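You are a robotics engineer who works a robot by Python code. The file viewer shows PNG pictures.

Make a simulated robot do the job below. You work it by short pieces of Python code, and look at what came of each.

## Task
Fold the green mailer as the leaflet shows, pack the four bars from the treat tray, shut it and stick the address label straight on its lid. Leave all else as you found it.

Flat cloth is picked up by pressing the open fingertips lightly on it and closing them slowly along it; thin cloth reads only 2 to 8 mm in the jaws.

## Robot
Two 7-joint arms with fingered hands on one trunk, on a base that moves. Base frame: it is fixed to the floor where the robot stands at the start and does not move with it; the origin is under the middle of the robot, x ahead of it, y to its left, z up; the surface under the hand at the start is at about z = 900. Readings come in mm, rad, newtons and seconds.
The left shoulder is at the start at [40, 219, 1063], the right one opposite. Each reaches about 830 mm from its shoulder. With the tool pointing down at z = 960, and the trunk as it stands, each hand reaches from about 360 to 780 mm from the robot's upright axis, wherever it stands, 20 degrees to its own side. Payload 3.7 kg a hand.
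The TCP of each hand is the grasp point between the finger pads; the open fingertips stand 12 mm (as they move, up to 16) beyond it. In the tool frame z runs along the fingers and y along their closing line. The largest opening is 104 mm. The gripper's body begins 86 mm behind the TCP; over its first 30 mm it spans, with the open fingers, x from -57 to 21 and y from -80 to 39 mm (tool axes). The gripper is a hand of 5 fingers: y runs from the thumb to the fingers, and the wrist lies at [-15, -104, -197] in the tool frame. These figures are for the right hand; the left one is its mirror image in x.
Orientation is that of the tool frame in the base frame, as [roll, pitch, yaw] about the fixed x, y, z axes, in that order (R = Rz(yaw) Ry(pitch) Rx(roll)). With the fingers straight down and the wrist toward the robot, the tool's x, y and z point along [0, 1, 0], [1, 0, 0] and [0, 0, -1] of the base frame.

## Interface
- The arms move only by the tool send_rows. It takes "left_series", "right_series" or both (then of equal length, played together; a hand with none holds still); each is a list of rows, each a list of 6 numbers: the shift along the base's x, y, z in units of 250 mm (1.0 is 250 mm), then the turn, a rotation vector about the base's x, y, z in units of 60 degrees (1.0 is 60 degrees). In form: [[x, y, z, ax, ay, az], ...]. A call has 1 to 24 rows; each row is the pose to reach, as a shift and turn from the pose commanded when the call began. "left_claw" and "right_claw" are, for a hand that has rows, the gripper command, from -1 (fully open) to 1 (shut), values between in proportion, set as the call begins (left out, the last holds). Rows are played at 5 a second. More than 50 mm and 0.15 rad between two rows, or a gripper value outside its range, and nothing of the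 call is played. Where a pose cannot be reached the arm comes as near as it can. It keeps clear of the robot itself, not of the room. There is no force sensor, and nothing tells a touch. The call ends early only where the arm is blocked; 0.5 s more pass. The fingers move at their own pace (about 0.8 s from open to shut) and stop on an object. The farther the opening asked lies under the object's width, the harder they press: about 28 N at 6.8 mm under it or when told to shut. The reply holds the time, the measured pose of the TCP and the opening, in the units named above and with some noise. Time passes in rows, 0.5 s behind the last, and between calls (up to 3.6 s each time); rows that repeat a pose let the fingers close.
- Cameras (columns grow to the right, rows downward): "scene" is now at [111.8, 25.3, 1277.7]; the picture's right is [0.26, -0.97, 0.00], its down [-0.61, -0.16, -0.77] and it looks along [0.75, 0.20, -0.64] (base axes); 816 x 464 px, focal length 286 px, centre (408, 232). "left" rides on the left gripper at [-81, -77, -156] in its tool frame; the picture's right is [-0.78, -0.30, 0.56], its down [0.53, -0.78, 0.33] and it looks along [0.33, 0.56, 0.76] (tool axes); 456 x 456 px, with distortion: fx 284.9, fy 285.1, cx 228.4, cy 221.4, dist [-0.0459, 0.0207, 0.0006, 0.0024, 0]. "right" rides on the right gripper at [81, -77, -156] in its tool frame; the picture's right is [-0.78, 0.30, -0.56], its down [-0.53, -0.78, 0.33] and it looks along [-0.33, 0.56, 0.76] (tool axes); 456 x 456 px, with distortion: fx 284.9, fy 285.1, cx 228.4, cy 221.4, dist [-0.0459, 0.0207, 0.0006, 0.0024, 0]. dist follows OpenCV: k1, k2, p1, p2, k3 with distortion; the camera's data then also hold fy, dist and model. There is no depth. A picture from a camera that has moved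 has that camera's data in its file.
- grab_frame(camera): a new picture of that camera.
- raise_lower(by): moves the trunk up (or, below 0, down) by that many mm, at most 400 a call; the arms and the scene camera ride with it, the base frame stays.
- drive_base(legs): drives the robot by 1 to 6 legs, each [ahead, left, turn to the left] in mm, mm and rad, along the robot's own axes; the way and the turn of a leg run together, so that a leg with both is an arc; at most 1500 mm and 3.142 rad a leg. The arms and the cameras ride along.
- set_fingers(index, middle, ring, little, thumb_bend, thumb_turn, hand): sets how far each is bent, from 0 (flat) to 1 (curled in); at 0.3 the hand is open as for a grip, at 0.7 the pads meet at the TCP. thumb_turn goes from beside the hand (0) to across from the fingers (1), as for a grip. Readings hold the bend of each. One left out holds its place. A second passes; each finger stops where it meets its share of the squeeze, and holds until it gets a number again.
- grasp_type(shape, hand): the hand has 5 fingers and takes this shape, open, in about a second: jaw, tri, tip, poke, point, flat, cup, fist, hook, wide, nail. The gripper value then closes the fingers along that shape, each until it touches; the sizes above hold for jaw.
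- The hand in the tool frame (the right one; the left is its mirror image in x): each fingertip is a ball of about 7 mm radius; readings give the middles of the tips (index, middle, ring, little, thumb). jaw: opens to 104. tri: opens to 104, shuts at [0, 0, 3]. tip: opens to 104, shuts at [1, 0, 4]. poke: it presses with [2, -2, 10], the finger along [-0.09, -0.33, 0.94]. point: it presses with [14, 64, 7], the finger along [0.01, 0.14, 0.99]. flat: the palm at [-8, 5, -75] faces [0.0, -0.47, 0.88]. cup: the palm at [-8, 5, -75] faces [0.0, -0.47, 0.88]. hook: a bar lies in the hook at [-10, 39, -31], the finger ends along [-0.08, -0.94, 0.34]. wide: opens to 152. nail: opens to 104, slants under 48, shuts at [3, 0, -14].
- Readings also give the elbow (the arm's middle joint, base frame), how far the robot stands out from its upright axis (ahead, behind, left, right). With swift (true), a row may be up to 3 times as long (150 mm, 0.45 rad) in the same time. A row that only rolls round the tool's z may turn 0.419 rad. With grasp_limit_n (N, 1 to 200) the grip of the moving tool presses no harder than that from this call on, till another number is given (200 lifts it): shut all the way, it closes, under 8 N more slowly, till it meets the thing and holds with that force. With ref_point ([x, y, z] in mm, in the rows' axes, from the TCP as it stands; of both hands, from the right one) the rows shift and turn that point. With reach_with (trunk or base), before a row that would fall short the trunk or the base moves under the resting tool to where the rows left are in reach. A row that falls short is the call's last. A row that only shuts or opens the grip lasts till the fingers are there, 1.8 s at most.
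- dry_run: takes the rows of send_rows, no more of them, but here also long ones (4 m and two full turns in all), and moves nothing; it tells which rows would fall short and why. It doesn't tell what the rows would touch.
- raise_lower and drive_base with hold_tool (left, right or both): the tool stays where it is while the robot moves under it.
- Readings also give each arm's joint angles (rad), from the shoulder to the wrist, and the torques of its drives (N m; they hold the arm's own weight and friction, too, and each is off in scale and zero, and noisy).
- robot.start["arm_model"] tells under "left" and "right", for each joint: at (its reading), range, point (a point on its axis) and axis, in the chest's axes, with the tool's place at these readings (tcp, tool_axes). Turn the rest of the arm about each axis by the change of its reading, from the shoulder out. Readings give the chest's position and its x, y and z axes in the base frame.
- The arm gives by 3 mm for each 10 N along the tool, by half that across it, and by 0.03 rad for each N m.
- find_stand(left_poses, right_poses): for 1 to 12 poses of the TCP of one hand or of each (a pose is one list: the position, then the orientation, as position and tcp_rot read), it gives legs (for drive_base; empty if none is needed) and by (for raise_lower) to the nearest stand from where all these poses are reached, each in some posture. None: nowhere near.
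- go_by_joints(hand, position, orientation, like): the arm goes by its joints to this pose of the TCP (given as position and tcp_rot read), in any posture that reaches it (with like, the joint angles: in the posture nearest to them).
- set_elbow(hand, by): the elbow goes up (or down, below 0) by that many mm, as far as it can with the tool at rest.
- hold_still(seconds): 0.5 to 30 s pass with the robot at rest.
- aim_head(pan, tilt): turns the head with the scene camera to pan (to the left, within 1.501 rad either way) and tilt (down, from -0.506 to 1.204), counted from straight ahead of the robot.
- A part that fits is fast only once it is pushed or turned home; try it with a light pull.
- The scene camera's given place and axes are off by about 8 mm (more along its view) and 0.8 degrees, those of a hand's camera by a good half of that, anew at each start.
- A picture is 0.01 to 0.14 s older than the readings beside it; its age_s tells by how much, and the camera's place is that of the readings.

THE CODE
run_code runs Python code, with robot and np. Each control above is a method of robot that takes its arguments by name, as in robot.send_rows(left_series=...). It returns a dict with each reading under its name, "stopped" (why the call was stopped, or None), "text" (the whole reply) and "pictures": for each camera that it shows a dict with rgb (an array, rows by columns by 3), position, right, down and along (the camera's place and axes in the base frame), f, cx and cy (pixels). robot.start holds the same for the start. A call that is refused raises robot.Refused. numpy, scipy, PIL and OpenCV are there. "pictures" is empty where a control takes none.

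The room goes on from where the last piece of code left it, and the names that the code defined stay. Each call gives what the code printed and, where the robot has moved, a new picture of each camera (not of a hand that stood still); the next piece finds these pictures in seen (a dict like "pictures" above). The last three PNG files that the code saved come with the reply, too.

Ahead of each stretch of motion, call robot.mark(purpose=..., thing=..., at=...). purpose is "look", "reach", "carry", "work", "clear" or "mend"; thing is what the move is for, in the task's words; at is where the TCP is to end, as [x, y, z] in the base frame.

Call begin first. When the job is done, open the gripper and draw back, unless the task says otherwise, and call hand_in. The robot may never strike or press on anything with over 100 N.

Request:
begin()

```text
The code runs in /workdir/runs/start0.
time_s: 0.0
left_position: [365.1, 330.8, 1139.3]
left_tcp_rot: [3.141, 0.004, 1.572]
left_grip_width: 103.8
left_shape: jaw
left_bend: [0.3, 0.3, 0.3, 0.3, 0.3, 0.97]
left_fingertips: [[-6.4, 58.7, 3.0], [11.4, 59.1, 4.0], [28.4, 60.2, 0.5], [43.8, 57.0, -18.8], [0.0, -58.6, 2.0]]
left_joint angles: [1.836, 1.176, -0.799, 1.96, 1.593, -2.011, 0.735]
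left_joint torques: [8.53, -2.4, 4.26, -1.79, -0.49, 0.59, -0.09]
left_elbow: [166.1, 505.9, 1110.7]
right_position: [415.4, -100.0, 1192.6]
right_tcp_rot: [-3.14, 0.0, 1.572]
right_grip_width: 103.4
right_shape: jaw
right_bend: [0.3, 0.3, 0.3, 0.3, 0.3, 0.97]
right_fingertips: [[5.5, 58.7, 3.0], [-10.6, 58.6, 3.9], [-28.0, 58.7, -0.4], [-42.8, 57.7, -18.7], [0.4, -59.4, 2.6]]
right_joint angles: [2.105, 0.487, -1.086, 1.684, 1.515, -2.011, 1.161]
right_joint torques: [12.38, -1.09, 2.18, -1.81, -0.43, 0.22, 0.12]
right_elbow: [285.0, -352.5, 1218.2]
trunk travel left (down, up): [-300.0, 171.0]
robot x, y, heading: [-1.4, -3.6, -0.001]
stands out: [490.0, 399.0, 583.0, 425.0]
chest position: [1.4, 0.2, 1062.5]
chest axes: [[1.0, 0.0, -0.001], [0.0, 1.0, -0.0011], [0.001, 0.0011, 1.0]]
head pan, tilt: [0.258, 0.688]
at 0 s; pictures: scene, right, left
```

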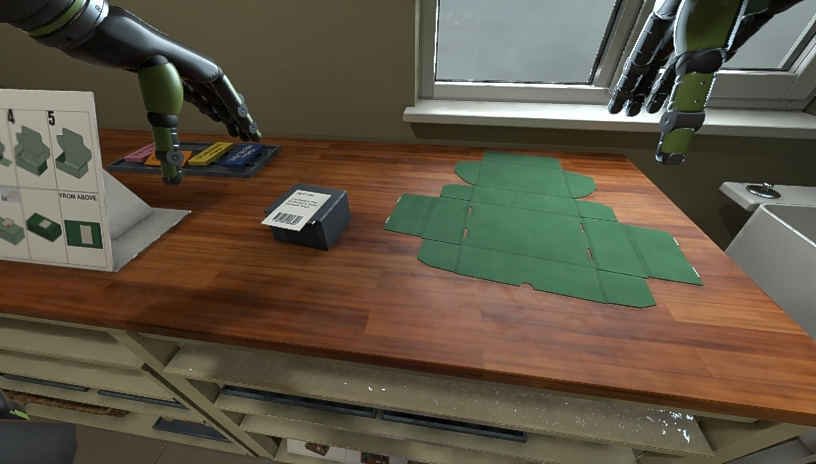

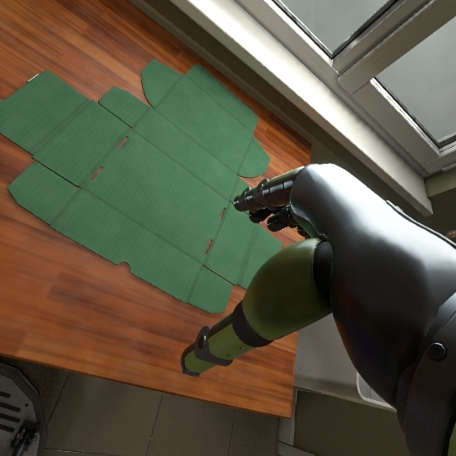

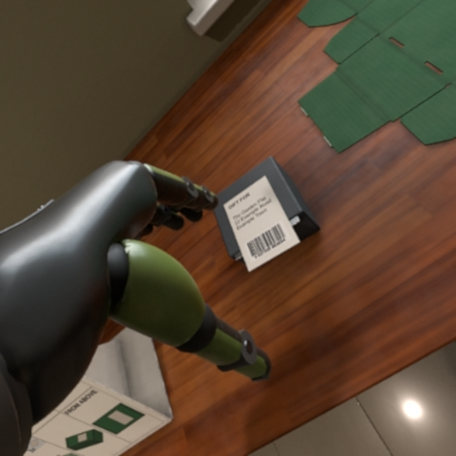

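```python
import numpy as np, cv2, json, os
from PIL import Image
print(robot.start.keys())
print(robot.start['arm_model'])
P0=robot.start['pictures']
def save(name,rgb,scale=1,box=None):
    a=np.asarray(rgb)
    if box is not None: a=a[box[1]:box[3],box[0]:box[2]]
    if scale!=1: a=cv2.resize(a,None,fx=scale,fy=scale,interpolation=cv2.INTER_CUBIC)
    Image.fromarray(a).save(name)
for k,v in P0.items(): print(k,{a:b for a,b in v.items() if a!='rgb'})
robot.mark(purpose="look",thing="leaflet",at=[365,331,1139])
r=robot.aim_head(pan=0.95,tilt=0.55)
print(r['text'])
P1=r['pictures']
save('a.png',P1['scene']['rgb'],2)
```

```text
dict_keys(['stopped', 'text', 'time_s', 'left_position', 'left_tcp_rot', 'left_grip_width', 'left_shape', 'left_bend', 'left_fingertips', 'left_joint angles', 'left_joint torques', 'left_elbow', 'right_position', 'right_tcp_rot', 'right_grip_width', 'right_shape', 'right_bend', 'right_fingertips', 'right_joint angles', 'right_joint torques', 'right_elbow', 'trunk travel left (down, up)', 'robot x, y, heading', 'stands out', 'chest position', 'chest axes', 'head pan, tilt', 'pictures', 'arm_model'])
{'left': {'at': [1.83574, 1.17618, -0.79884, 1.95983, 1.59261, -2.0101, 0.73496], 'range': [[-1.15192, 2.96706], [-0.40143, 2.56563], [-2.56563, 2.56563], [0.03491, 2.51327], [-2.86234, 2.86234], [-2.00713, 2.00713], [-3.00197, 3.00197]], 'point': [[38.9, 149.4, 0.8], [38.9, 218.0, 0.9], [74.2, 305.8, 10.6], [165.7, 505.2, 50.2], [202.2, 463.4, 128.3], [258.0, 342.8, 276.5], [291.2, 342.8, 232.7]], 'axis': [[0.0, -1.0, -0.0011], [-0.2629, -0.0011, 0.9648], [-0.371, -0.923, -0.1021], [0.8096, -0.2676, -0.5224], [-0.2802, 0.6059, -0.7446], [-0.5333, -0.7432, -0.404], [-0.6032, -0.0007, 0.7976]], 'slides': [False, False, False, False, False, False, False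], 'tcp': [362.9, 327.9, 79.5], 'tool_axes': [[-0.002, 1.0, -0.0006], [1.0, 0.002, 0.0018], [0.0018, -0.0006, -1.0]]}, 'right': {'at': [2.10487, 0.48712, -1.08612, 1.68337, 1.51512, -2.0101, 1.16029], 'range': [[-1.15192, 2.96706], [-0.40143, 2.56563], [-2.56563, 2.56563], [0.03491, 2.51327], [-2.86234, 2.86234], [-2.00713, 2.00713], [-3.00197, 3.00197]], 'point': [[38.9, -151.8, 0.5], [38.9, -220.3, 0.4], [111.2, -264.9, 43.2], [282.4, -353.3, 155.4], [300.8, -283.2, 218.0], [307.3, -118.2, 329.2], [340.4, -118.1, 285.3]], 'axis': [[0.0, -1.0, -0.0011], [0.5099, 0.001, -0.8602], [0.7602, -0.4686, 0.4501], [-0.6388, -0.4125, 0.6495], [0.0325, 0.8289, 0.5584], [0.7319, -0.4002, 0.5515], [0.6022, 0.0012, -0.7984]], 'slides': [False, False, False, False, False, False, False], 'tcp': [411.8, -102.9, 132.1], 'tool_axes': [[0.0003, 1.0, 0.0017], [1.0, -0.0003, 0.0005], [0.0005, 0.0017, -1.0]]}}
scene {'position': array([ 111.8,   25.3, 1277.7]), 'right': array([ 2.555e-01, -9.668e-01,  8.000e-04]), 'down': array([-0.6139, -0.1629, -0.7724]), 'along': array([ 0.7469,  0.1969, -0.6352]), 'f': 285.6, 'cx': 408.0, 'cy': 232.0, 'age_s': 0.114}
right {'position': array([ 337.9,  -19.4, 1349.7]), 'right': array([ 0.2973, -0.7759,  0.5564]), 'down': array([-0.7775, -0.535 , -0.3305]), 'along': array([ 0.5542, -0.3344, -0.7622]), 'f': 284.9, 'cx': 228.4, 'cy': 221.4, 'fy': 285.1, 'dist': array([-0.0459,  0.0207,  0.0006,  0.0024,  0.    ]), 'model': 'radial', 'age_s': 0.127}
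left {'position': array([ 287.7,  249.9, 1296.3]), 'right': array([-0.2944, -0.7783, -0.5546]), 'down': array([-0.7781,  0.5321, -0.3338]), 'along': array([ 0.5549,  0.3332, -0.7623]), 'f': 284.9, 'cx': 228.4, 'cy': 221.4, 'fy': 285.1, 'dist': array([-0.0459,  0.0207,  0.0006,  0.0024,  0.    ]), 'model': 'radial', 'age_s': 0.096}
time_s: 1.5
left_position: [365.0, 330.8, 1139.3]
left_tcp_rot: [-3.14, 0.004, 1.572]
left_grip_width: 103.8
left_shape: jaw
left_bend: [0.3, 0.3, 0.3, 0.3, 0.3, 0.97]
left_fingertips: [[-6.4, 58.7, 3.0], [11.4, 59.1, 4.0], [28.4, 60.2, 0.5], [43.8, 57.0, -18.8], [0.0, -58.6, 2.0]]
left_joint angles: [1.836, 1.176, -0.798, 1.96, 1.593, -2.011, 0.735]
left_joint torques: [8.28, -1.93, 4.18, -1.6, -0.51, 0.59, -0.09]
left_elbow: [166.1, 505.9, 1110.7]
right_position: [415.6, -100.0, 1192.6]
right_tcp_rot: [-3.138, 0.002, 1.572]
right_grip_width: 103.4
right_shape: jaw
right_bend: [0.3, 0.3, 0.3, 0.3, 0.3, 0.97]
right_fingertips: [[5.5, 58.7, 3.0], [-10.6, 58.6, 3.9], [-28.0, 58.7, -0.4], [-42.8, 57.7, -18.7], [0.4, -59.4, 2.6]]
right_joint angles: [2.105, 0.485, -1.087, 1.681, 1.515, -2.011, 1.159]
right_joint torques: [12.31, -1.44, 2.32, -1.38, -0.38, 0.09, 0.11]
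right_elbow: [285.0, -352.5, 1218.2]
trunk travel left (down, up): [-300.0, 171.0]
robot x, y, heading: [-1.4, -3.6, -0.001]
stands out: [491.0, 399.0, 583.0, 425.0]
chest position: [1.4, 0.2, 1062.5]
chest axes: [[1.0, 0.0, -0.001], [0.0, 1.0, -0.0011], [0.001, 0.0011, 1.0]]
head pan, tilt: [0.948, 0.552]
Traceback (most recent call last):
  File "code1", line 17, in <module>
    save('a.png',P1['scene']['rgb'],2)
                 ~~^^^^^^^^^
KeyError: 'scene'
at 1 s; pictures: scene
```

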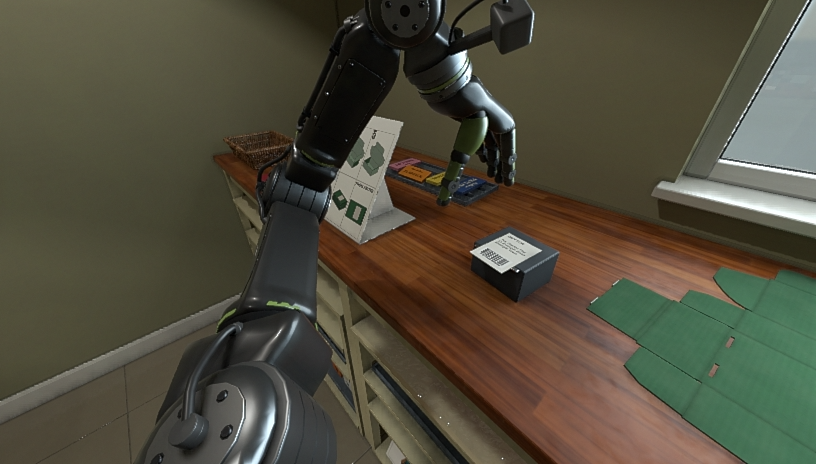

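```python
P1=dict(seen)
print({a:b for a,b in seen['scene'].items() if a!='rgb'})
def ray(cam,u,v):
    if 'dist' in cam:
        K=np.array([[cam['f'],0,cam['cx']],[0,cam['fy'],cam['cy']],[0,0,1]])
        x,y=cv2.undistortPoints(np.array([[[u,v]]],float),K,np.array(cam['dist']))[0,0]
    else:
        x=(u-cam['cx'])/cam['f']; y=(v-cam['cy'])/cam['f']
    d=x*np.array(cam['right'])+y*np.array(cam['down'])+np.array(cam['along'])
    return np.array(cam['position'],float),d/np.linalg.norm(d)
def onz(cam,u,v,z=900):
    p,d=ray(cam,u,v); return p+d*(z-p[2])/d[2]
def proj(cam,P):
    P=np.atleast_2d(np.array(P,float))-np.array(cam['position'])
    X=P@np.array(cam['right']);Y=P@np.array(cam['down']);Z=P@np.array(cam['along'])
    x=X/Z;y=Y/Z
    if 'dist' in cam:
        k1,k2,p1,p2,k3=cam['dist']; r2=x*x+y*y; g=1+k1*r2+k2*r2*r2+k3*r2**3
        x,y=x*g+2*p1*x*y+p2*(r2+2*x*x), y*g+p1*(r2+2*y*y)+2*p2*x*y
        return np.stack([cam['cx']+cam['f']*x,cam['cy']+cam['fy']*y],1)
    return np.stack([cam['cx']+cam['f']*x,cam['cy']+cam['f']*y],1)
def tri(obs):
    A=np.zeros((3,3));b=np.zeros(3);rs=[]
    for cam,u,v in obs:
        p,d=ray(cam,u,v);M=np.eye(3)-np.outer(d,d);A+=M;b+=M@p;rs.append((p,M))
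    X=np.linalg.solve(A,b)
    return X,[round(float(np.linalg.norm(M@(X-p))),1) for p,M in rs]
def ortho(cam,x0,x1,y0,y1,z=900,s=2,grid=50):
    # top view: up = +x, left = +y
    xs=np.arange(x1,x0,-1/s); ys=np.arange(y1,y0,-1/s)
    X,Y=np.meshgrid(xs,ys,indexing='ij')
    uv=proj(cam,np.stack([X.ravel(),Y.ravel(),np.full(X.size,z)],1)).astype(np.float32)
    im=cv2.remap(np.asarray(cam['rgb']),uv[:,0].reshape(X.shape),uv[:,1].reshape(X.shape),cv2.INTER_CUBIC)
    im=np.ascontiguousarray(im)
    if grid:
        for x in np.arange(np.ceil(x0/grid)*grid,x1,grid):
            r=int((x1-x)*s); cv2.line(im,(0,r),(12,r),(255,255,0),1); cv2.putText(im,str(int(x)),(14,r+4),0,0.4,(255,255,0),1)
            for y in np.arange(np.ceil(y0/grid)*grid,y1,grid):
                c=int((y1-y)*s); cv2.circle(im,(c,r),1,(255,255,0),-1)
        for y in np.arange(np.ceil(y0/grid)*grid,y1,grid):
            c=int((y1-y)*s); cv2.line(im,(c,0),(c,12),(255,255,0),1); cv2.putText(im,str(int(y)),(c-12,24),0,0.4,(255,255,0),1)
    return im
np.set_printoptions(precision=1,suppress=True)
save('a.png',P0['scene']['rgb'],4,(0,80,300,290))
save('b.png',ortho(P0['scene'],300,900,-350,450,s=1.6))
save('c.png',ortho(P0['right'],300,900,-350,450,s=1.6))
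```

```text
{'position': array([  78.8,   81.6, 1290.7]), 'right': array([ 8.125e-01, -5.830e-01, -2.000e-04]), 'down': array([-0.3063, -0.4266, -0.851 ]), 'along': array([ 0.4961,  0.6915, -0.5252]), 'f': 285.6, 'cx': 408.0, 'cy': 232.0, 'age_s': 0.104}
at 1 s; pictures: a.png, b.png, c.png
```

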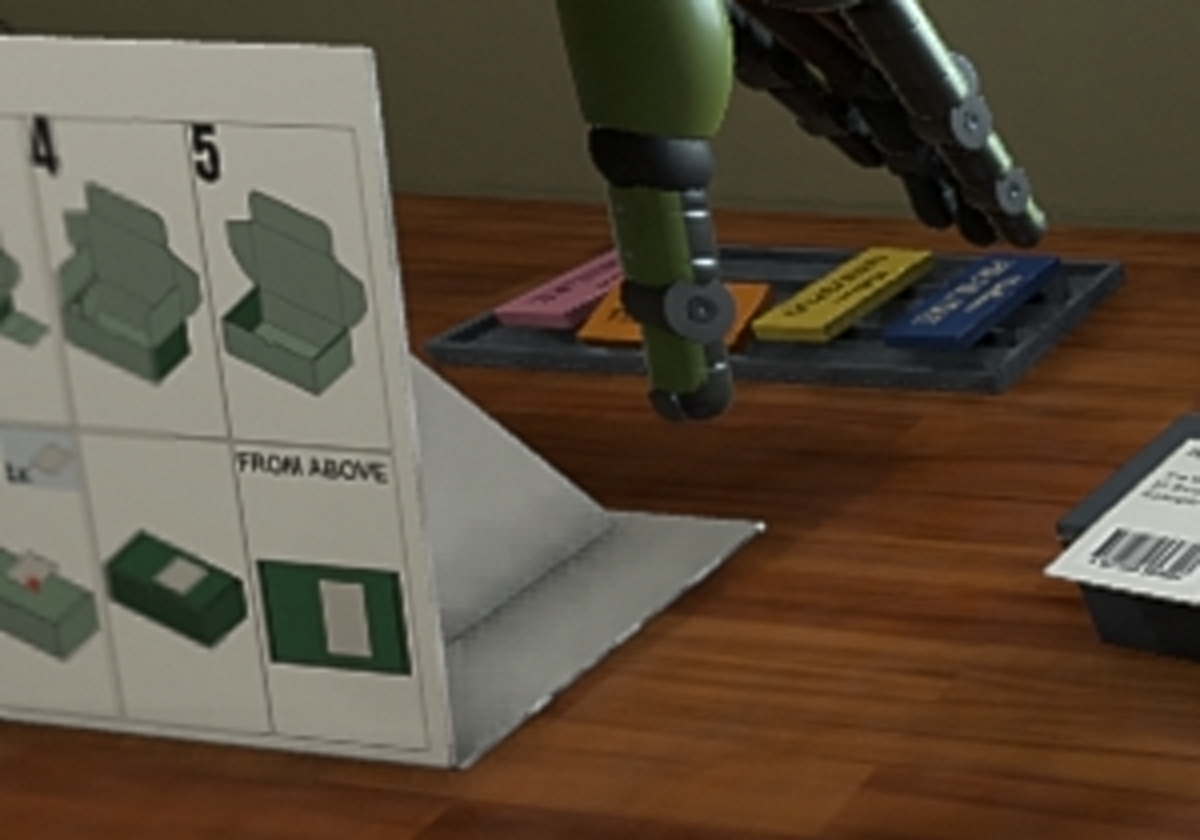

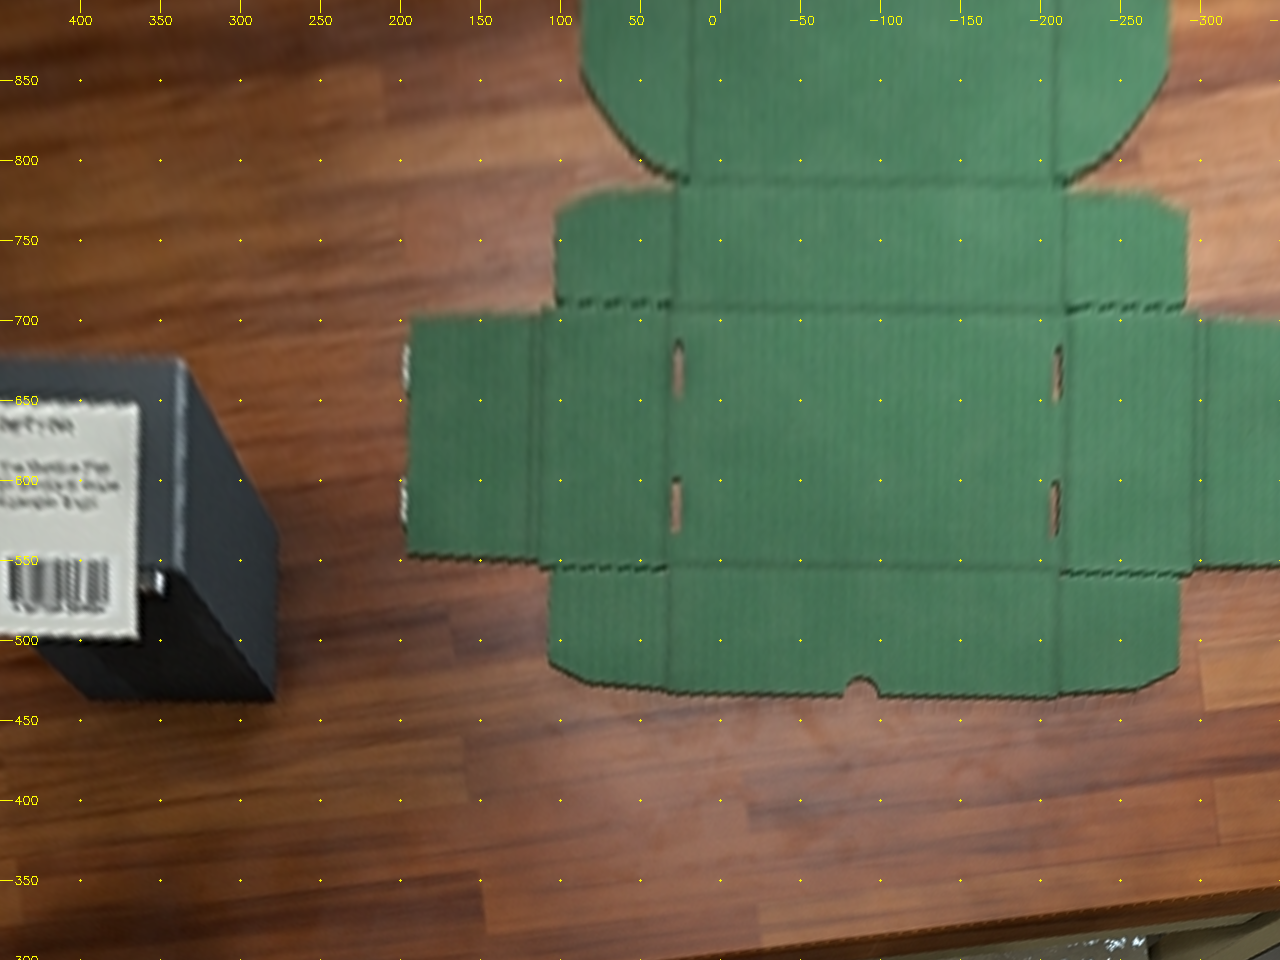

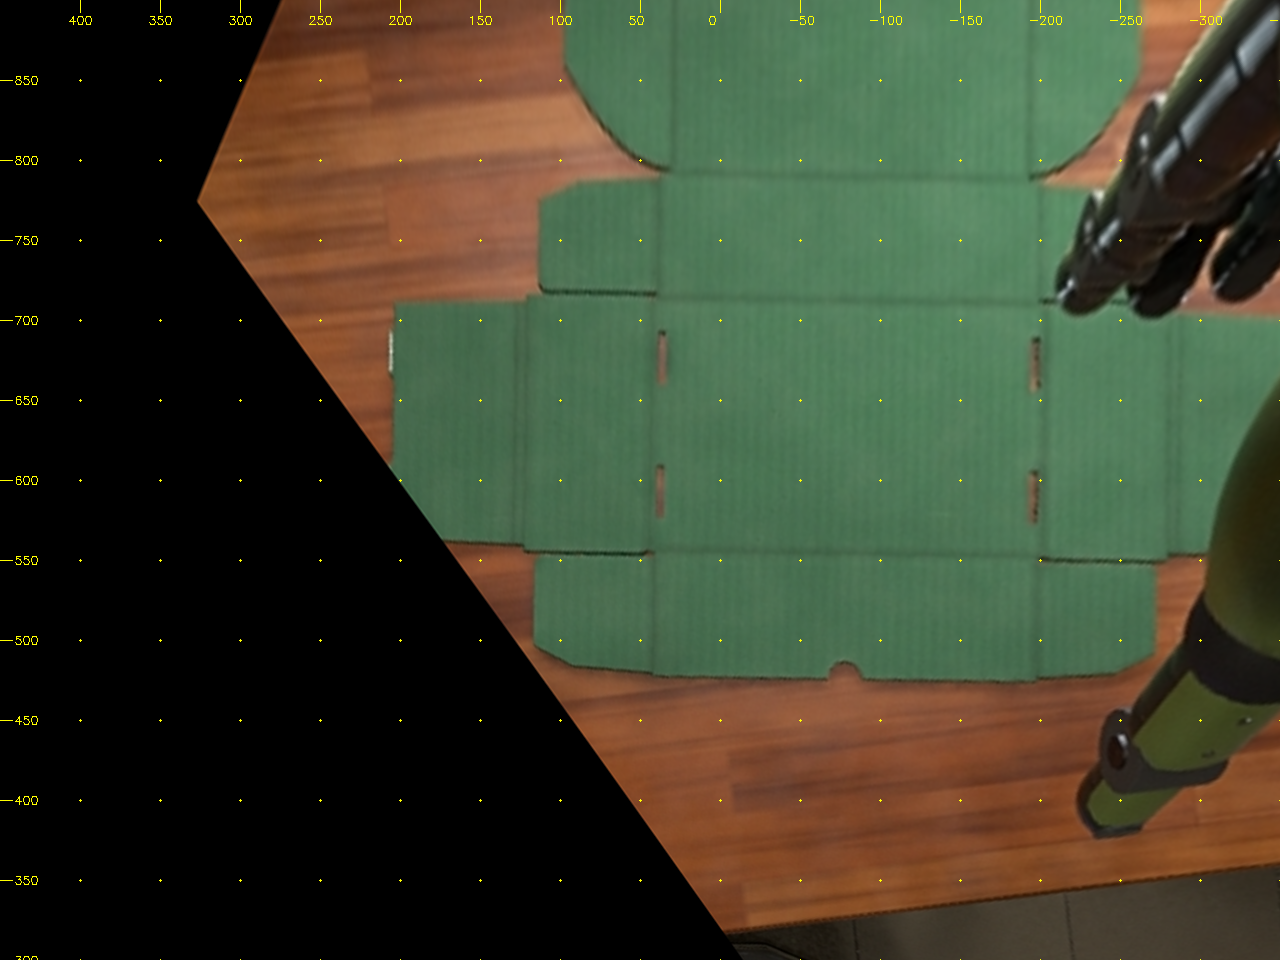

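```python
s0=P0['scene'];s1=P1['scene']
print(onz(s0,114,271),onz(s1,361,244),onz(s0,0,258))
print(tri([(s0,93,92),(s1,403,122)]))
print('foot',onz(s0,190,211),onz(s1,415,219))
for n,(u,v) in dict(tl=(107,171),tr=(250,177),trr=(281,150),edgeL=(0,310),edgeR=(816,425),far1=(100,129),far2=(625,155),rightedge=(816,335)).items(): print(n,onz(s0,u,v))
save('a.png',s1['rgb'],5,(300,100,520,260))
save('b.png',P0['left']['rgb'],4,(0,300,200,456))
save('c.png',ortho(P0['right'],300,1150,-500,350,s=1.3))
```

```text
[315.6 621.2 900. ] [322.3 617.6 900. ] [286.  860.8 900. ]
(array([ 453.6,  623.5, 1165.1]), [2.1, 2.1])
foot [501.2 642.9 900. ] [504.4 641.1 900. ]
tl [ 599.9 1028.   900. ]
tr [673.3 617.3 900. ]
trr [850.7 640.1 900. ]
edgeL [207.3 708.9 900. ]
edgeR [ 339.5 -397.6  900. ]
far1 [ 843.7 1396.9  900. ]
far2 [1092.1 -412.1  900. ]
rightedge [ 480.3 -489.1  900. ]
at 1 s; pictures: a.png, b.png, c.png
```

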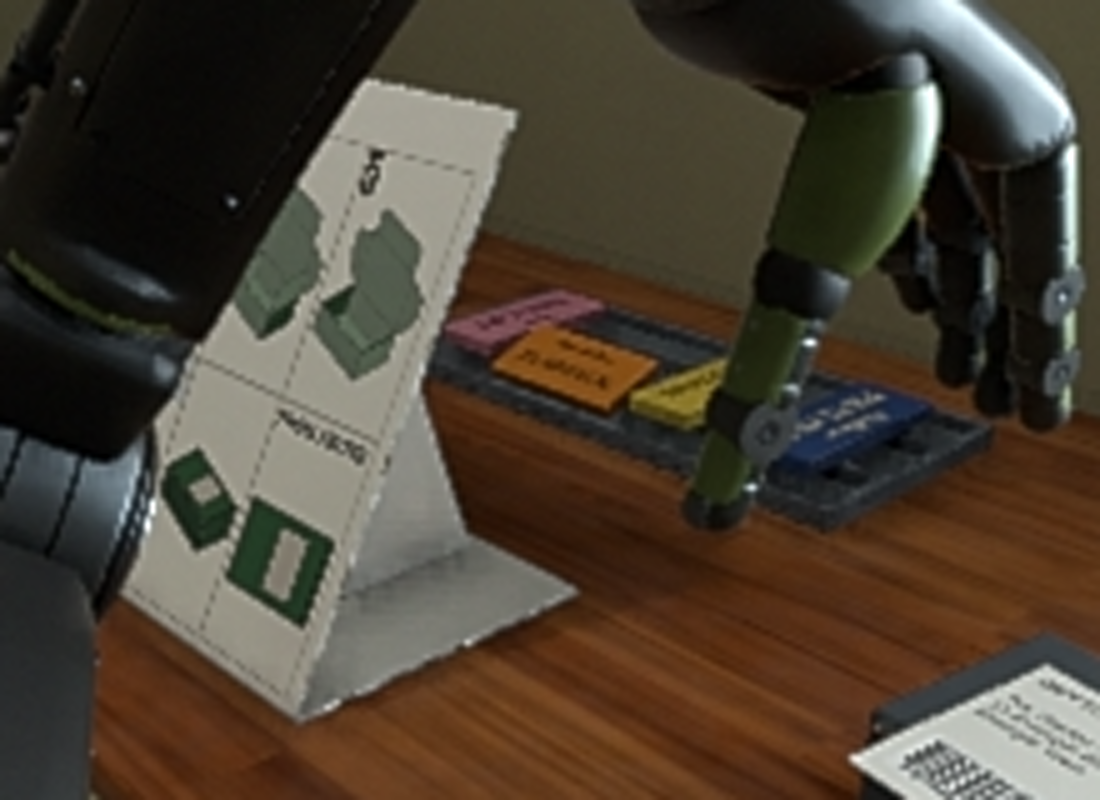

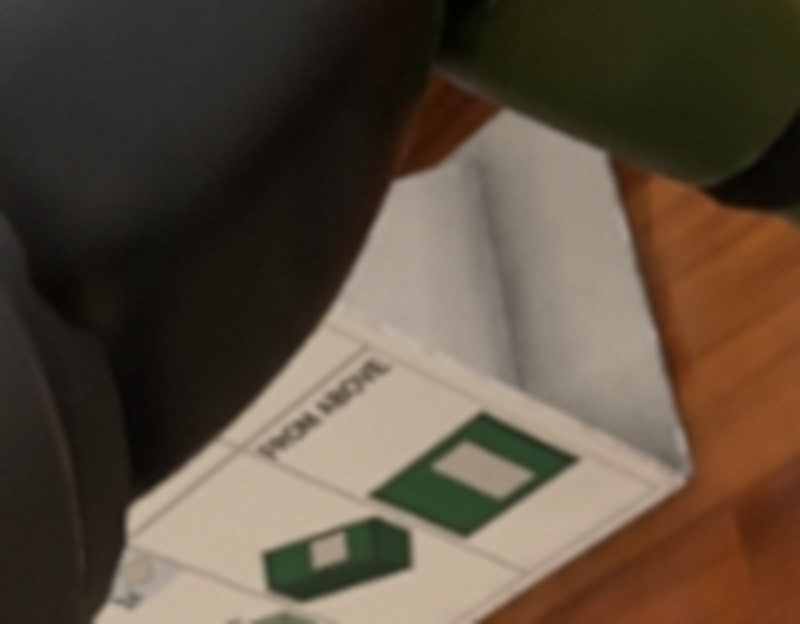

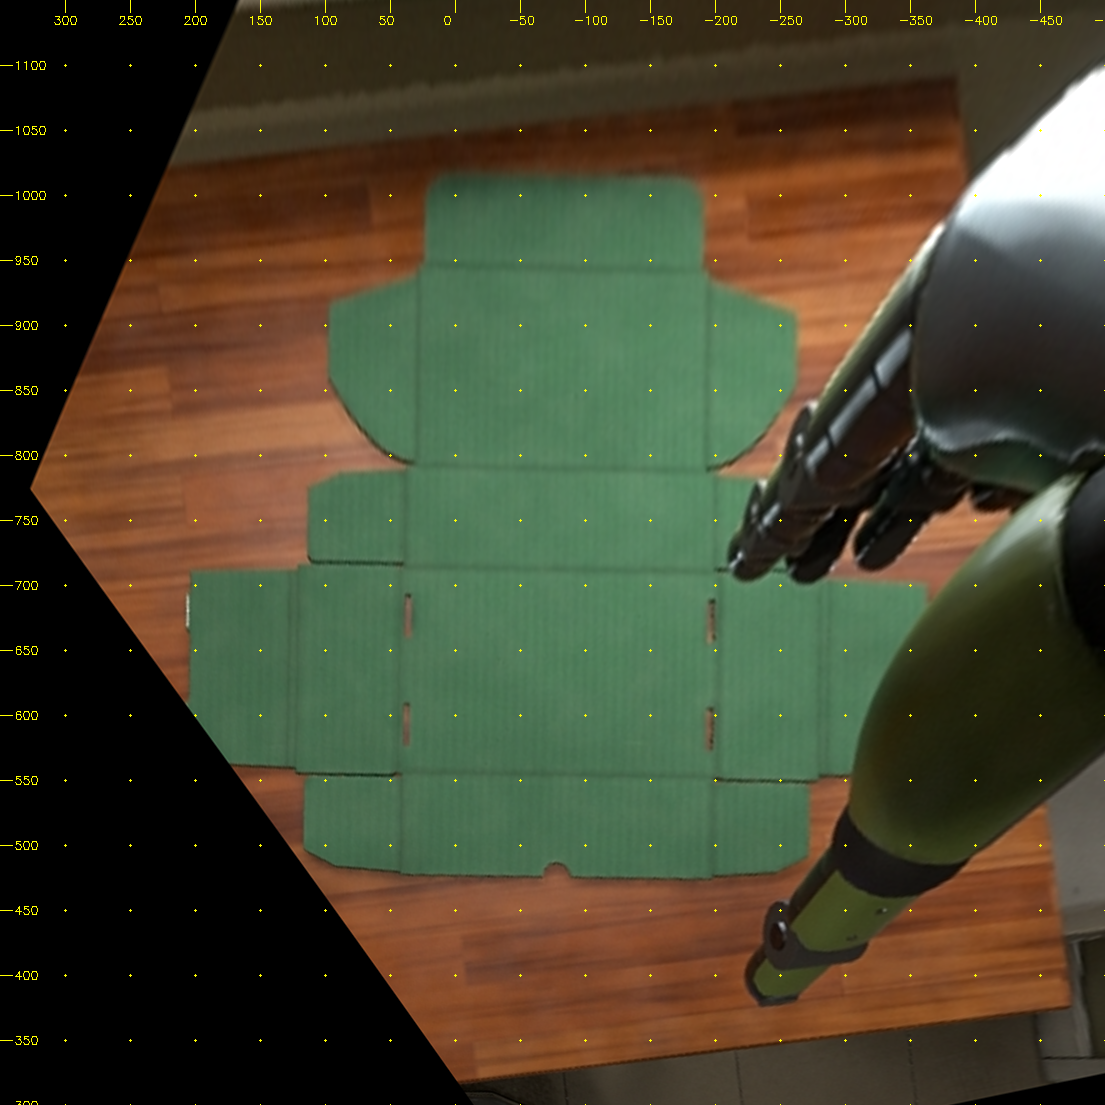

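```python
from scipy.spatial.transform import Rotation as Rot, Slerp
from scipy.optimize import least_squares
AM=robot.start['arm_model']
ST=dict(robot.start); ST.update({k:v for k,v in r.items()})
def RPY(a): return Rot.from_euler('xyz',a).as_matrix()
def rv(v,deg=True): return Rot.from_rotvec(np.radians(v) if deg else v).as_matrix()
Rx=lambda a: rv([a,0,0]); Ry=lambda a: rv([0,a,0]); Rz=lambda a: rv([0,0,a])
RD=np.array([[0,1,0],[1,0,0],[0,0,-1.]])
def chest(st=None):
    st=st or ST
    return np.array(st['chest position'],float),np.array(st['chest axes'],float).T
def fk(h,q,ch=None,full=False):
    m=AM[h];R=np.eye(3);t=np.zeros(3);pts=[]
    for i in range(7):
        p=np.array(m['point'][i]);a=np.array(m['axis'][i]);a=a/np.linalg.norm(a)
        pts.append(R@p+t)
        Ri=Rot.from_rotvec(a*(q[i]-m['at'][i])).as_matrix()
        t=t+R@(p-Ri@p);R=R@Ri
    P=R@np.array(m['tcp'])+t;RR=R@np.array(m['tool_axes']).T
    c,C=ch or chest()
    if full: return C@P+c,C@RR,[C@p+c for p in pts]
    return C@P+c,C@RR
def ik(h,P,R,q0=None,ch=None,w=1.0):
    q0=np.array(ST[h+'_joint angles'] if q0 is None else q0,float);rg=np.array(AM[h]['range'])
    q0=np.clip(q0,rg[:,0]+1e-3,rg[:,1]-1e-3)
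    def f(q):
        p,r_=fk(h,q,ch)
        return np.r_[p-P,200*Rot.from_matrix(r_@R.T).as_rotvec(),w*(q-q0)]
    s=least_squares(f,q0,bounds=(rg[:,0],rg[:,1]),max_nfev=60)
    e=f(s.x);return s.x,np.linalg.norm(e[:3]),np.degrees(np.linalg.norm(e[3:6])/200)
def meas(h): return np.array(ST[h+'_position'],float),RPY(ST[h+'_tcp_rot'])
CMD={h:meas(h) for h in('left','right')}
def upd(r):
    ST.update({k:v for k,v in r.items() if k not in('pictures',)}); return r
def show(hs=('left','right')):
    for h in hs:
        p,R=meas(h);cp,cR=CMD[h]
        print(h,'p',p,'err',p-cp,'rerr',np.degrees(Rot.from_matrix(R@cR.T).as_rotvec()),'w',ST[h+'_grip_width'],'q',np.round(ST[h+'_joint angles'],2).tolist(),'elb',ST[h+'_elbow'])
    print('t',ST['time_s'],'stopped',ST['stopped'],'chest',ST['chest position'])
def seg(a,b,n,ease=False):
    s=Slerp([0,1],Rot.from_matrix([a[1],b[1]]));out=[]
    for i in range(1,n+1):
        t=i/n
        if ease: t=0.5*t+0.5*(3*t*t-2*t**3)
        out.append((a[0]+(b[0]-a[0])*t,s(t).as_matrix()))
    return out
def dist(a,b): return np.linalg.norm(a[0]-b[0]),np.linalg.norm(Rot.from_matrix(b[1]@a[1].T).as_rotvec())
def path(h,wps,step=35,astep=0.12,start=None):
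    cur=start or CMD[h];out=[]
    for w in wps:
        st_=w[2] if len(w)>2 else step
        w=(np.array(w[0],float),cur[1] if w[1] is None else w[1])
        d,a=dist(cur,w);n=max(1,int(np.ceil(max(d/st_,a/astep)-1e-6)))
        out+=seg(cur,w,n);cur=w
    return out
def rows(h,ps):
    p0,R0=CMD[h]
    return [np.r_[(p-p0)/250,Rot.from_matrix(R@R0.T).as_rotvec()/np.radians(60)].tolist() for p,R in ps]
def stretch(h,ps,n):
    if len(ps)==n: return ps
    al=[CMD[h]]+ps;out=[]
    for i in range(1,n+1):
        t=i/n*len(ps);k=min(int(t),len(ps)-1);f=t-k
        a,b=al[k],al[k+1]
        out.append((a[0]+(b[0]-a[0])*f,Slerp([0,1],Rot.from_matrix([a[1],b[1]]))(f).as_matrix()))
    return out
def play(left=None,right=None,lc=None,rc=None,quiet=False,**kw):
    ps={h:p for h,p in(('left',left),('right',right)) if p}
    n=max(len(p) for p in ps.values())
    ps={h:stretch(h,p,n) for h,p in ps.items()}
    nch=int(np.ceil(n/24));sz=int(np.ceil(n/nch))
    for i in range(0,n,sz):
        a=dict(kw)
        for h,p in ps.items(): a[h+'_series']=rows(h,p[i:i+sz])
        if i==0:
            if lc is not None:a['left_claw']=lc
            if rc is not None:a['right_claw']=rc
        r=upd(robot.send_rows(**a))
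        for h,p in ps.items(): CMD[h]=p[i:i+sz][-1]
        if r['stopped']:
            print('STOPPED',r['text'])
            for h in ps: CMD[h]=meas(h)
            break
    if not quiet: show(ps.keys())
    return r
def dry(left=None,right=None):
    ps={h:p for h,p in(('left',left),('right',right)) if p}
    n=max(len(p) for p in ps.values())
    ps={h:stretch(h,p,n) for h,p in ps.items()}
    idx=np.unique(np.round(np.linspace(0,n-1,min(n,24))).astype(int))
    r=robot.dry_run(**{h+'_series':rows(h,[p[i] for i in idx]) for h,p in ps.items()})
    print(r['text'][:900]);return r
def grab(c):
    r=robot.grab_frame(camera=c);return r['pictures'][c]
for h in CMD: print(h,fk(h,ST[h+'_joint angles'])[0],meas(h)[0])
for z in (200,300): print(onz(P0['right'],45,420,z),onz(P0['right'],20,365,z),onz(s0,75,425,z))
_=dry(left=path('left',[([520,130,1010],RD)]))
for dz in (0,170):
    ch=(np.array([1.4,0,1062.5+dz]),np.eye(3))
    q,e,ea=ik('left',np.array([520,130,1010.]),RD,ch=ch);print(np.round(q,2).tolist(),e,ea,fk('left',q,ch,True)[2][3])
```

```text
left [ 364.1  328.2 1141.5] [ 365.   330.8 1139.3]
right [ 413.5 -102.2 1194.2] [ 415.6 -100.  1192.6]
[ 170.2 -189.1  200. ] [276.8 -41.7 200. ] [ 143.6 1155.1  200. ]
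[ 184.8 -174.3  300. ] [282.1 -39.7 300. ] [ 140.6 1050.3  300. ]
every row is in reach
left fingertips at the last pose, as now bent (base frame): [[577.0, 122.0, 1009.0], [578.0, 139.0, 1008.0], [579.0, 156.0, 1012.0], [576.0, 171.0, 1031.0], [460.0, 128.0, 1010.0]]
[1.6, 0.62, -1.13, 1.81, 1.1, -1.73, 1.04] 0.0032294984672136284 0.0009163126143779886 [ 308.9  387.1 1080.2]
[1.24, 0.68, -1.24, 1.92, 0.78, -1.49, 1.14] 0.004709079639281619 0.0020968533370810173 [ 286.4  403.5 1155.8]
at 1 s; pictures: scene
```

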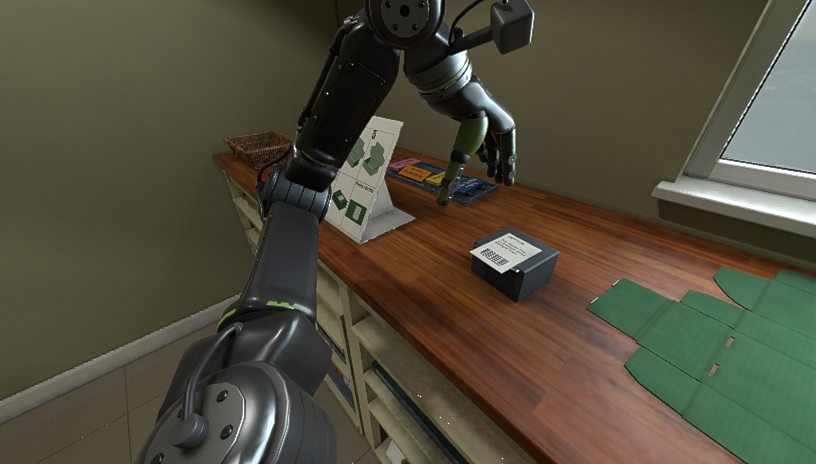

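```python
robot.mark(purpose="reach",thing="green mailer",at=[530,110,1005])
play(left=path('left',[([530,110,1005],RD)]))
robot.mark(purpose="look",thing="leaflet",at=[530,110,1005])
upd(robot.aim_head(pan=0.56,tilt=0.45))
S2=grab('scene');L2=grab('left')
save('a.png',S2['rgb'],4,(0,110,280,350))
save('b.png',L2['rgb'],2)
```

```text
left p [ 532.7  108.3 1009.1] err [ 2.7 -1.7  4.1] rerr [ 0.  -0.2  0.1] w 103.8 q [1.7, 0.57, -1.26, 1.75, 1.15, -1.66, 1.09] elb [314.9, 373.8, 1103.8]
t 4.2 stopped None chest [2.9, 0.5, 1059.2]
at 5 s; pictures: scene, left, a.png, b.png
```

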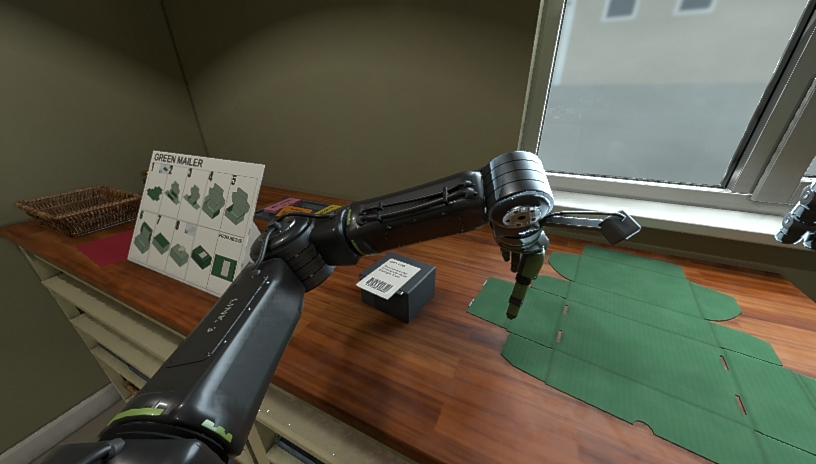

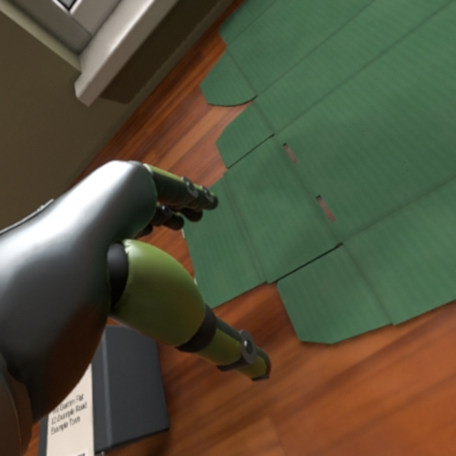

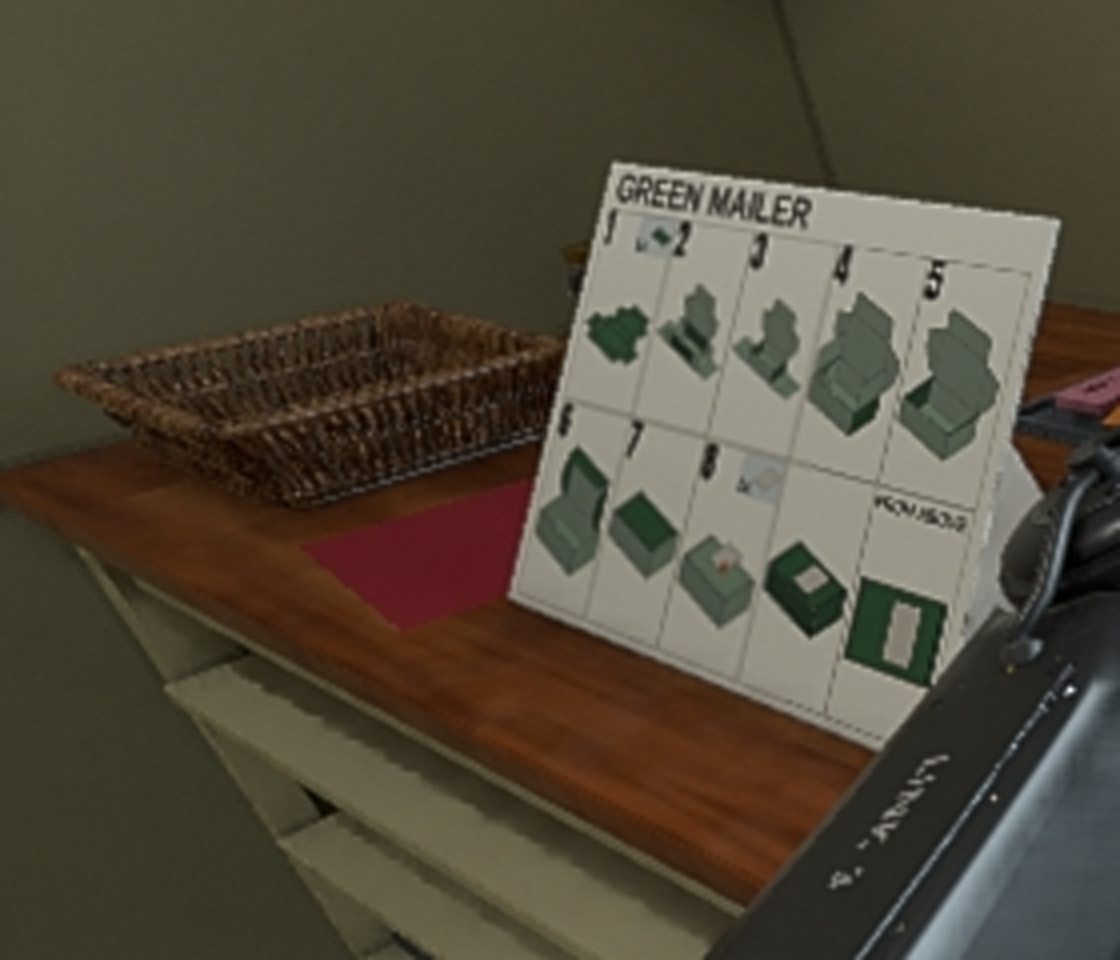

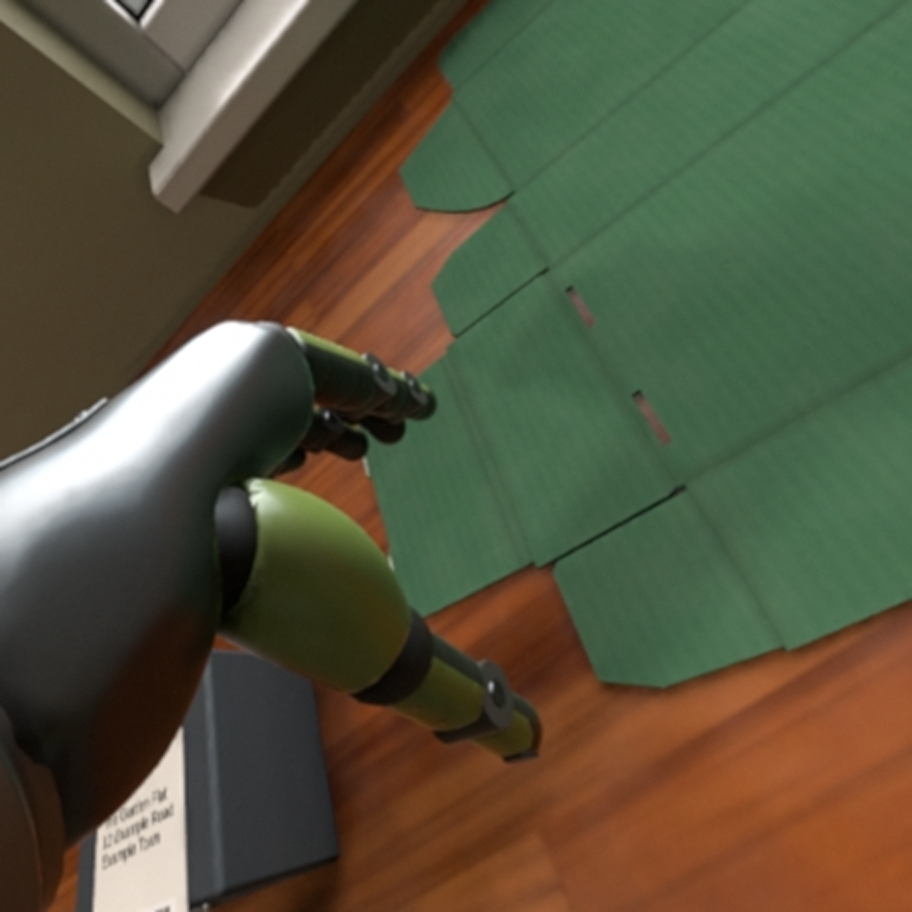

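```python
acc=np.mean([grab('scene')['rgb'].astype(float) for _ in range(5)],0).astype(np.uint8)
src=np.float32([[612/4,110+161/4],[1061/4,110+220/4],[238.5,307.5],[508/4,110+597/4]])-0.375
dst=np.float32([[0,0],[1500,0],[1500,1000],[0,1000]])
H=cv2.getPerspectiveTransform(src,dst)
save('a.png',cv2.warpPerspective(acc,H,(1500,1000),flags=cv2.INTER_LANCZOS4))
src=np.float32([[236/4,80+440/4],[388/4,80+452/4],[426/4,80+750/4],[272/4,80+733/4]])-0.375
dst=np.float32([[600,500],[900,500],[900,950],[600,950]])
H=cv2.getPerspectiveTransform(src,dst)
save('b.png',cv2.warpPerspective(P0['scene']['rgb'],H,(1000,1000),flags=cv2.INTER_LANCZOS4))
```

```text
at 5 s; pictures: a.png, b.png
```

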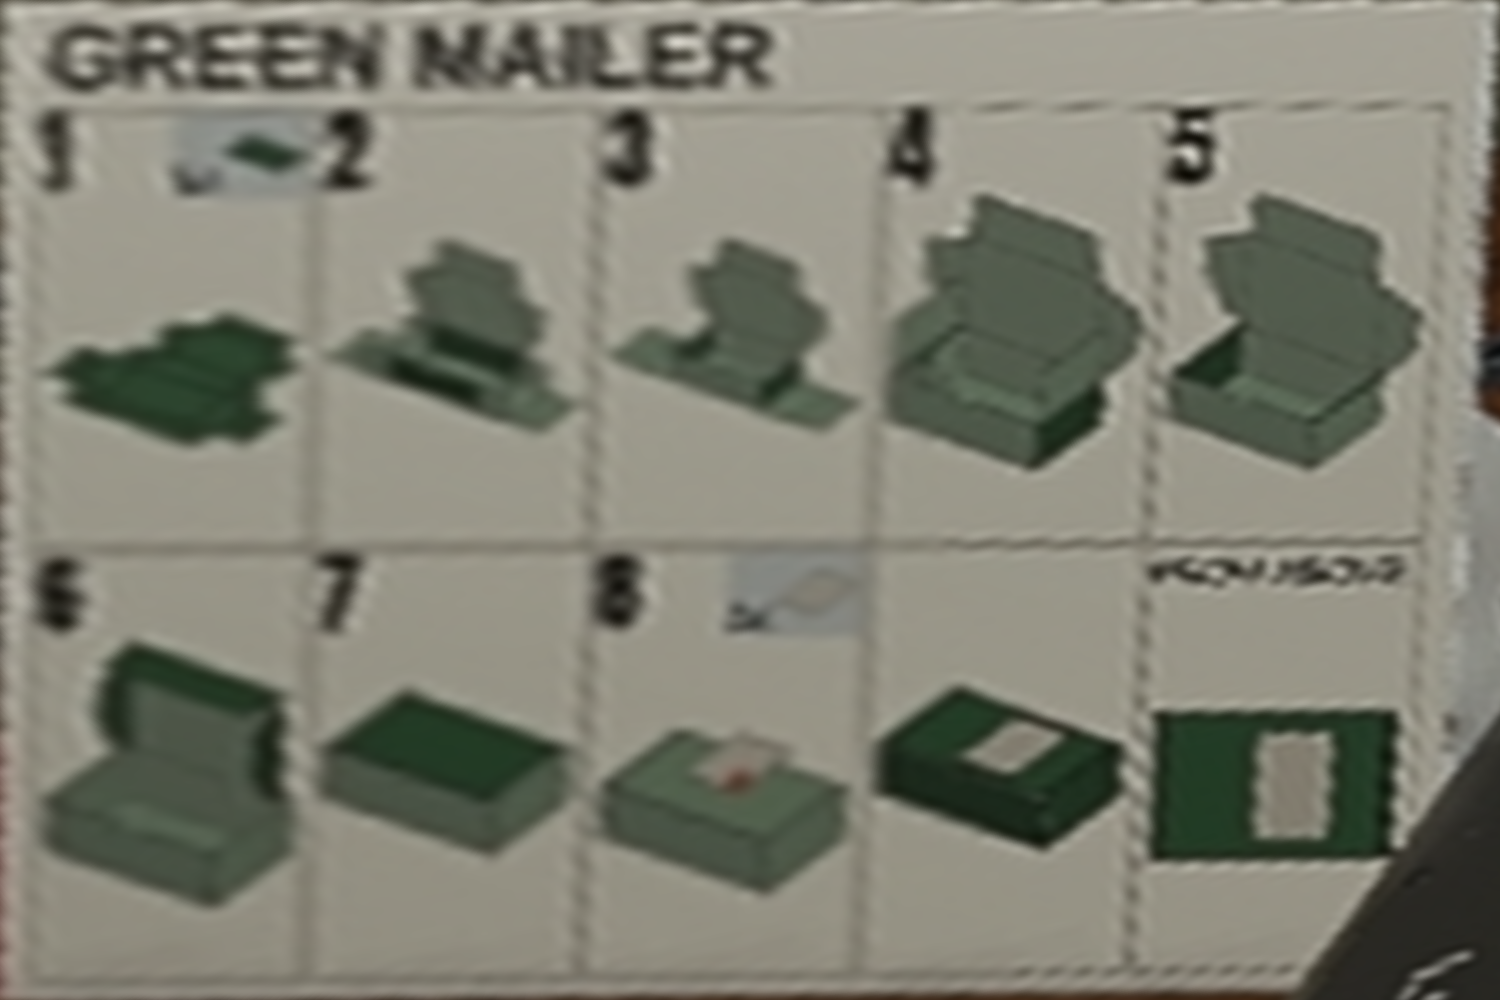

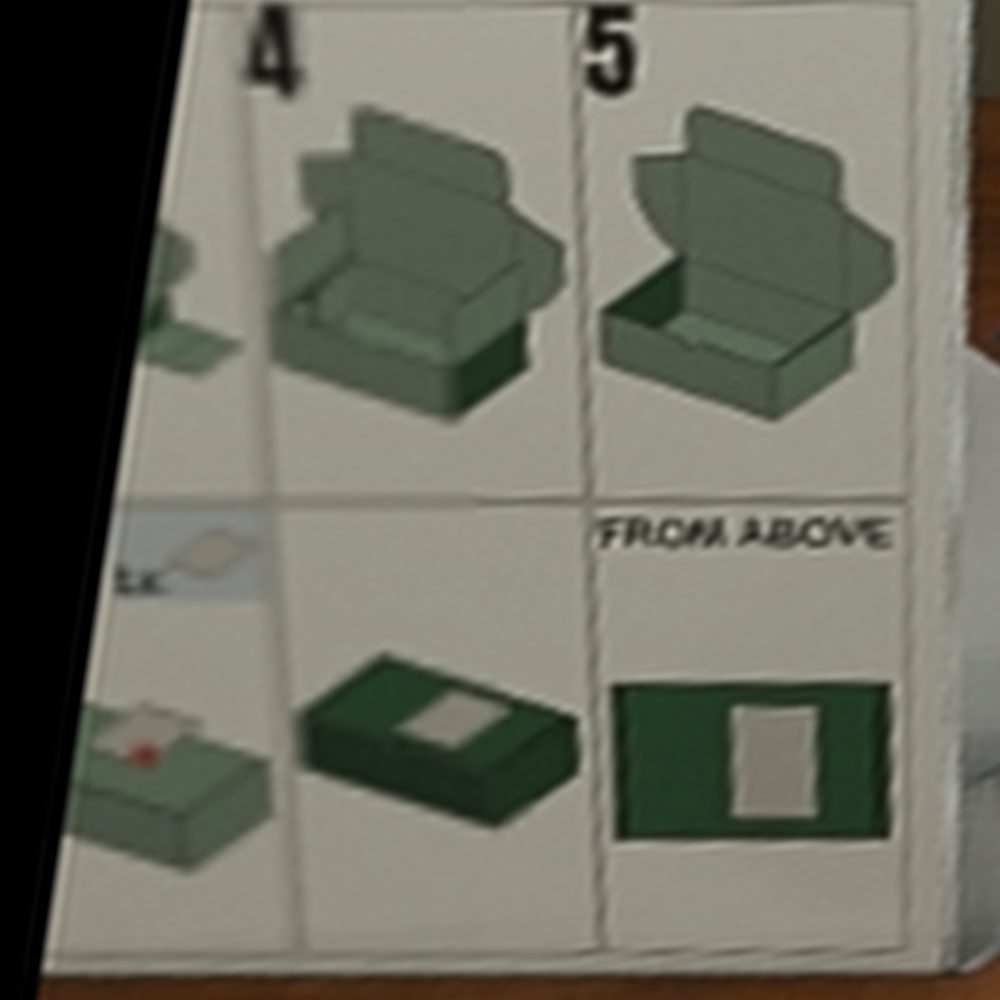

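```python
S2['rgb']=acc
L2['rgb']=np.mean([grab('left')['rgb'].astype(float) for _ in range(5)],0).astype(np.uint8)
R2=grab('right');R2['rgb']=np.mean([grab('right')['rgb'].astype(float) for _ in range(5)],0).astype(np.uint8)
ST2=dict(ST)
def gam(a,g=0.6): return (255*(np.asarray(a)/255.)**g).astype(np.uint8)
def tips(h,st=None):
    st=st or ST
    return np.array(st[h+'_position'])+np.array(st[h+'_fingertips'])@RPY(st[h+'_tcp_rot']).T
def crop(cam,box,sc,pts=None,g=0.7,lines=None,ticks=20):
    a=gam(cam['rgb'],g)[box[1]:box[3],box[0]:box[2]]
    a=np.ascontiguousarray(cv2.resize(a,None,fx=sc,fy=sc,interpolation=cv2.INTER_CUBIC))
    f=lambda uv:(int(round((uv[0]-box[0]+.5)*sc-.5)),int(round((uv[1]-box[1]+.5)*sc-.5)))
    if pts is not None:
        for uv in proj(cam,pts): cv2.circle(a,f(uv),3,(255,0,0),-1)
    if lines is not None:
        for l in lines:
            l=np.array(l,float);l=np.concatenate([np.linspace(l[i],l[i+1],8) for i in range(len(l)-1)])
            if ((l-cam['position'])@cam['along']).min()<20: continue
            uv=proj(cam,l)
            if np.abs(uv).max()>5000: continue
            cv2.polylines(a,[np.array([f(x) for x in uv],np.int32)],False,(255,60,60),1,cv2.LINE_AA)
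    if ticks:
        for u in range(-(-box[0]//ticks)*ticks,box[2],ticks):
            c=f((u,0))[0];cv2.line(a,(c,0),(c,8),(255,255,0),1);cv2.putText(a,str(u),(c-12,20),0,0.4,(255,255,0),1)
        for v in range(-(-box[1]//ticks)*ticks,box[3],ticks):
            c=f((0,v))[1];cv2.line(a,(0,c),(8,c),(255,255,0),1);cv2.putText(a,str(v),(10,c+4),0,0.4,(255,255,0),1)
    return a
save('a.png',crop(R2,(160,150,400,400),5,tips('right')))
save('b.png',crop(P0['scene'],(590,0,790,180),6,tips('right',robot.start)))
save('c.png',crop(P0['scene'],(60,0,290,200),5,tips('left',robot.start)))
```

```text
at 5 s; pictures: a.png, b.png, c.png
```

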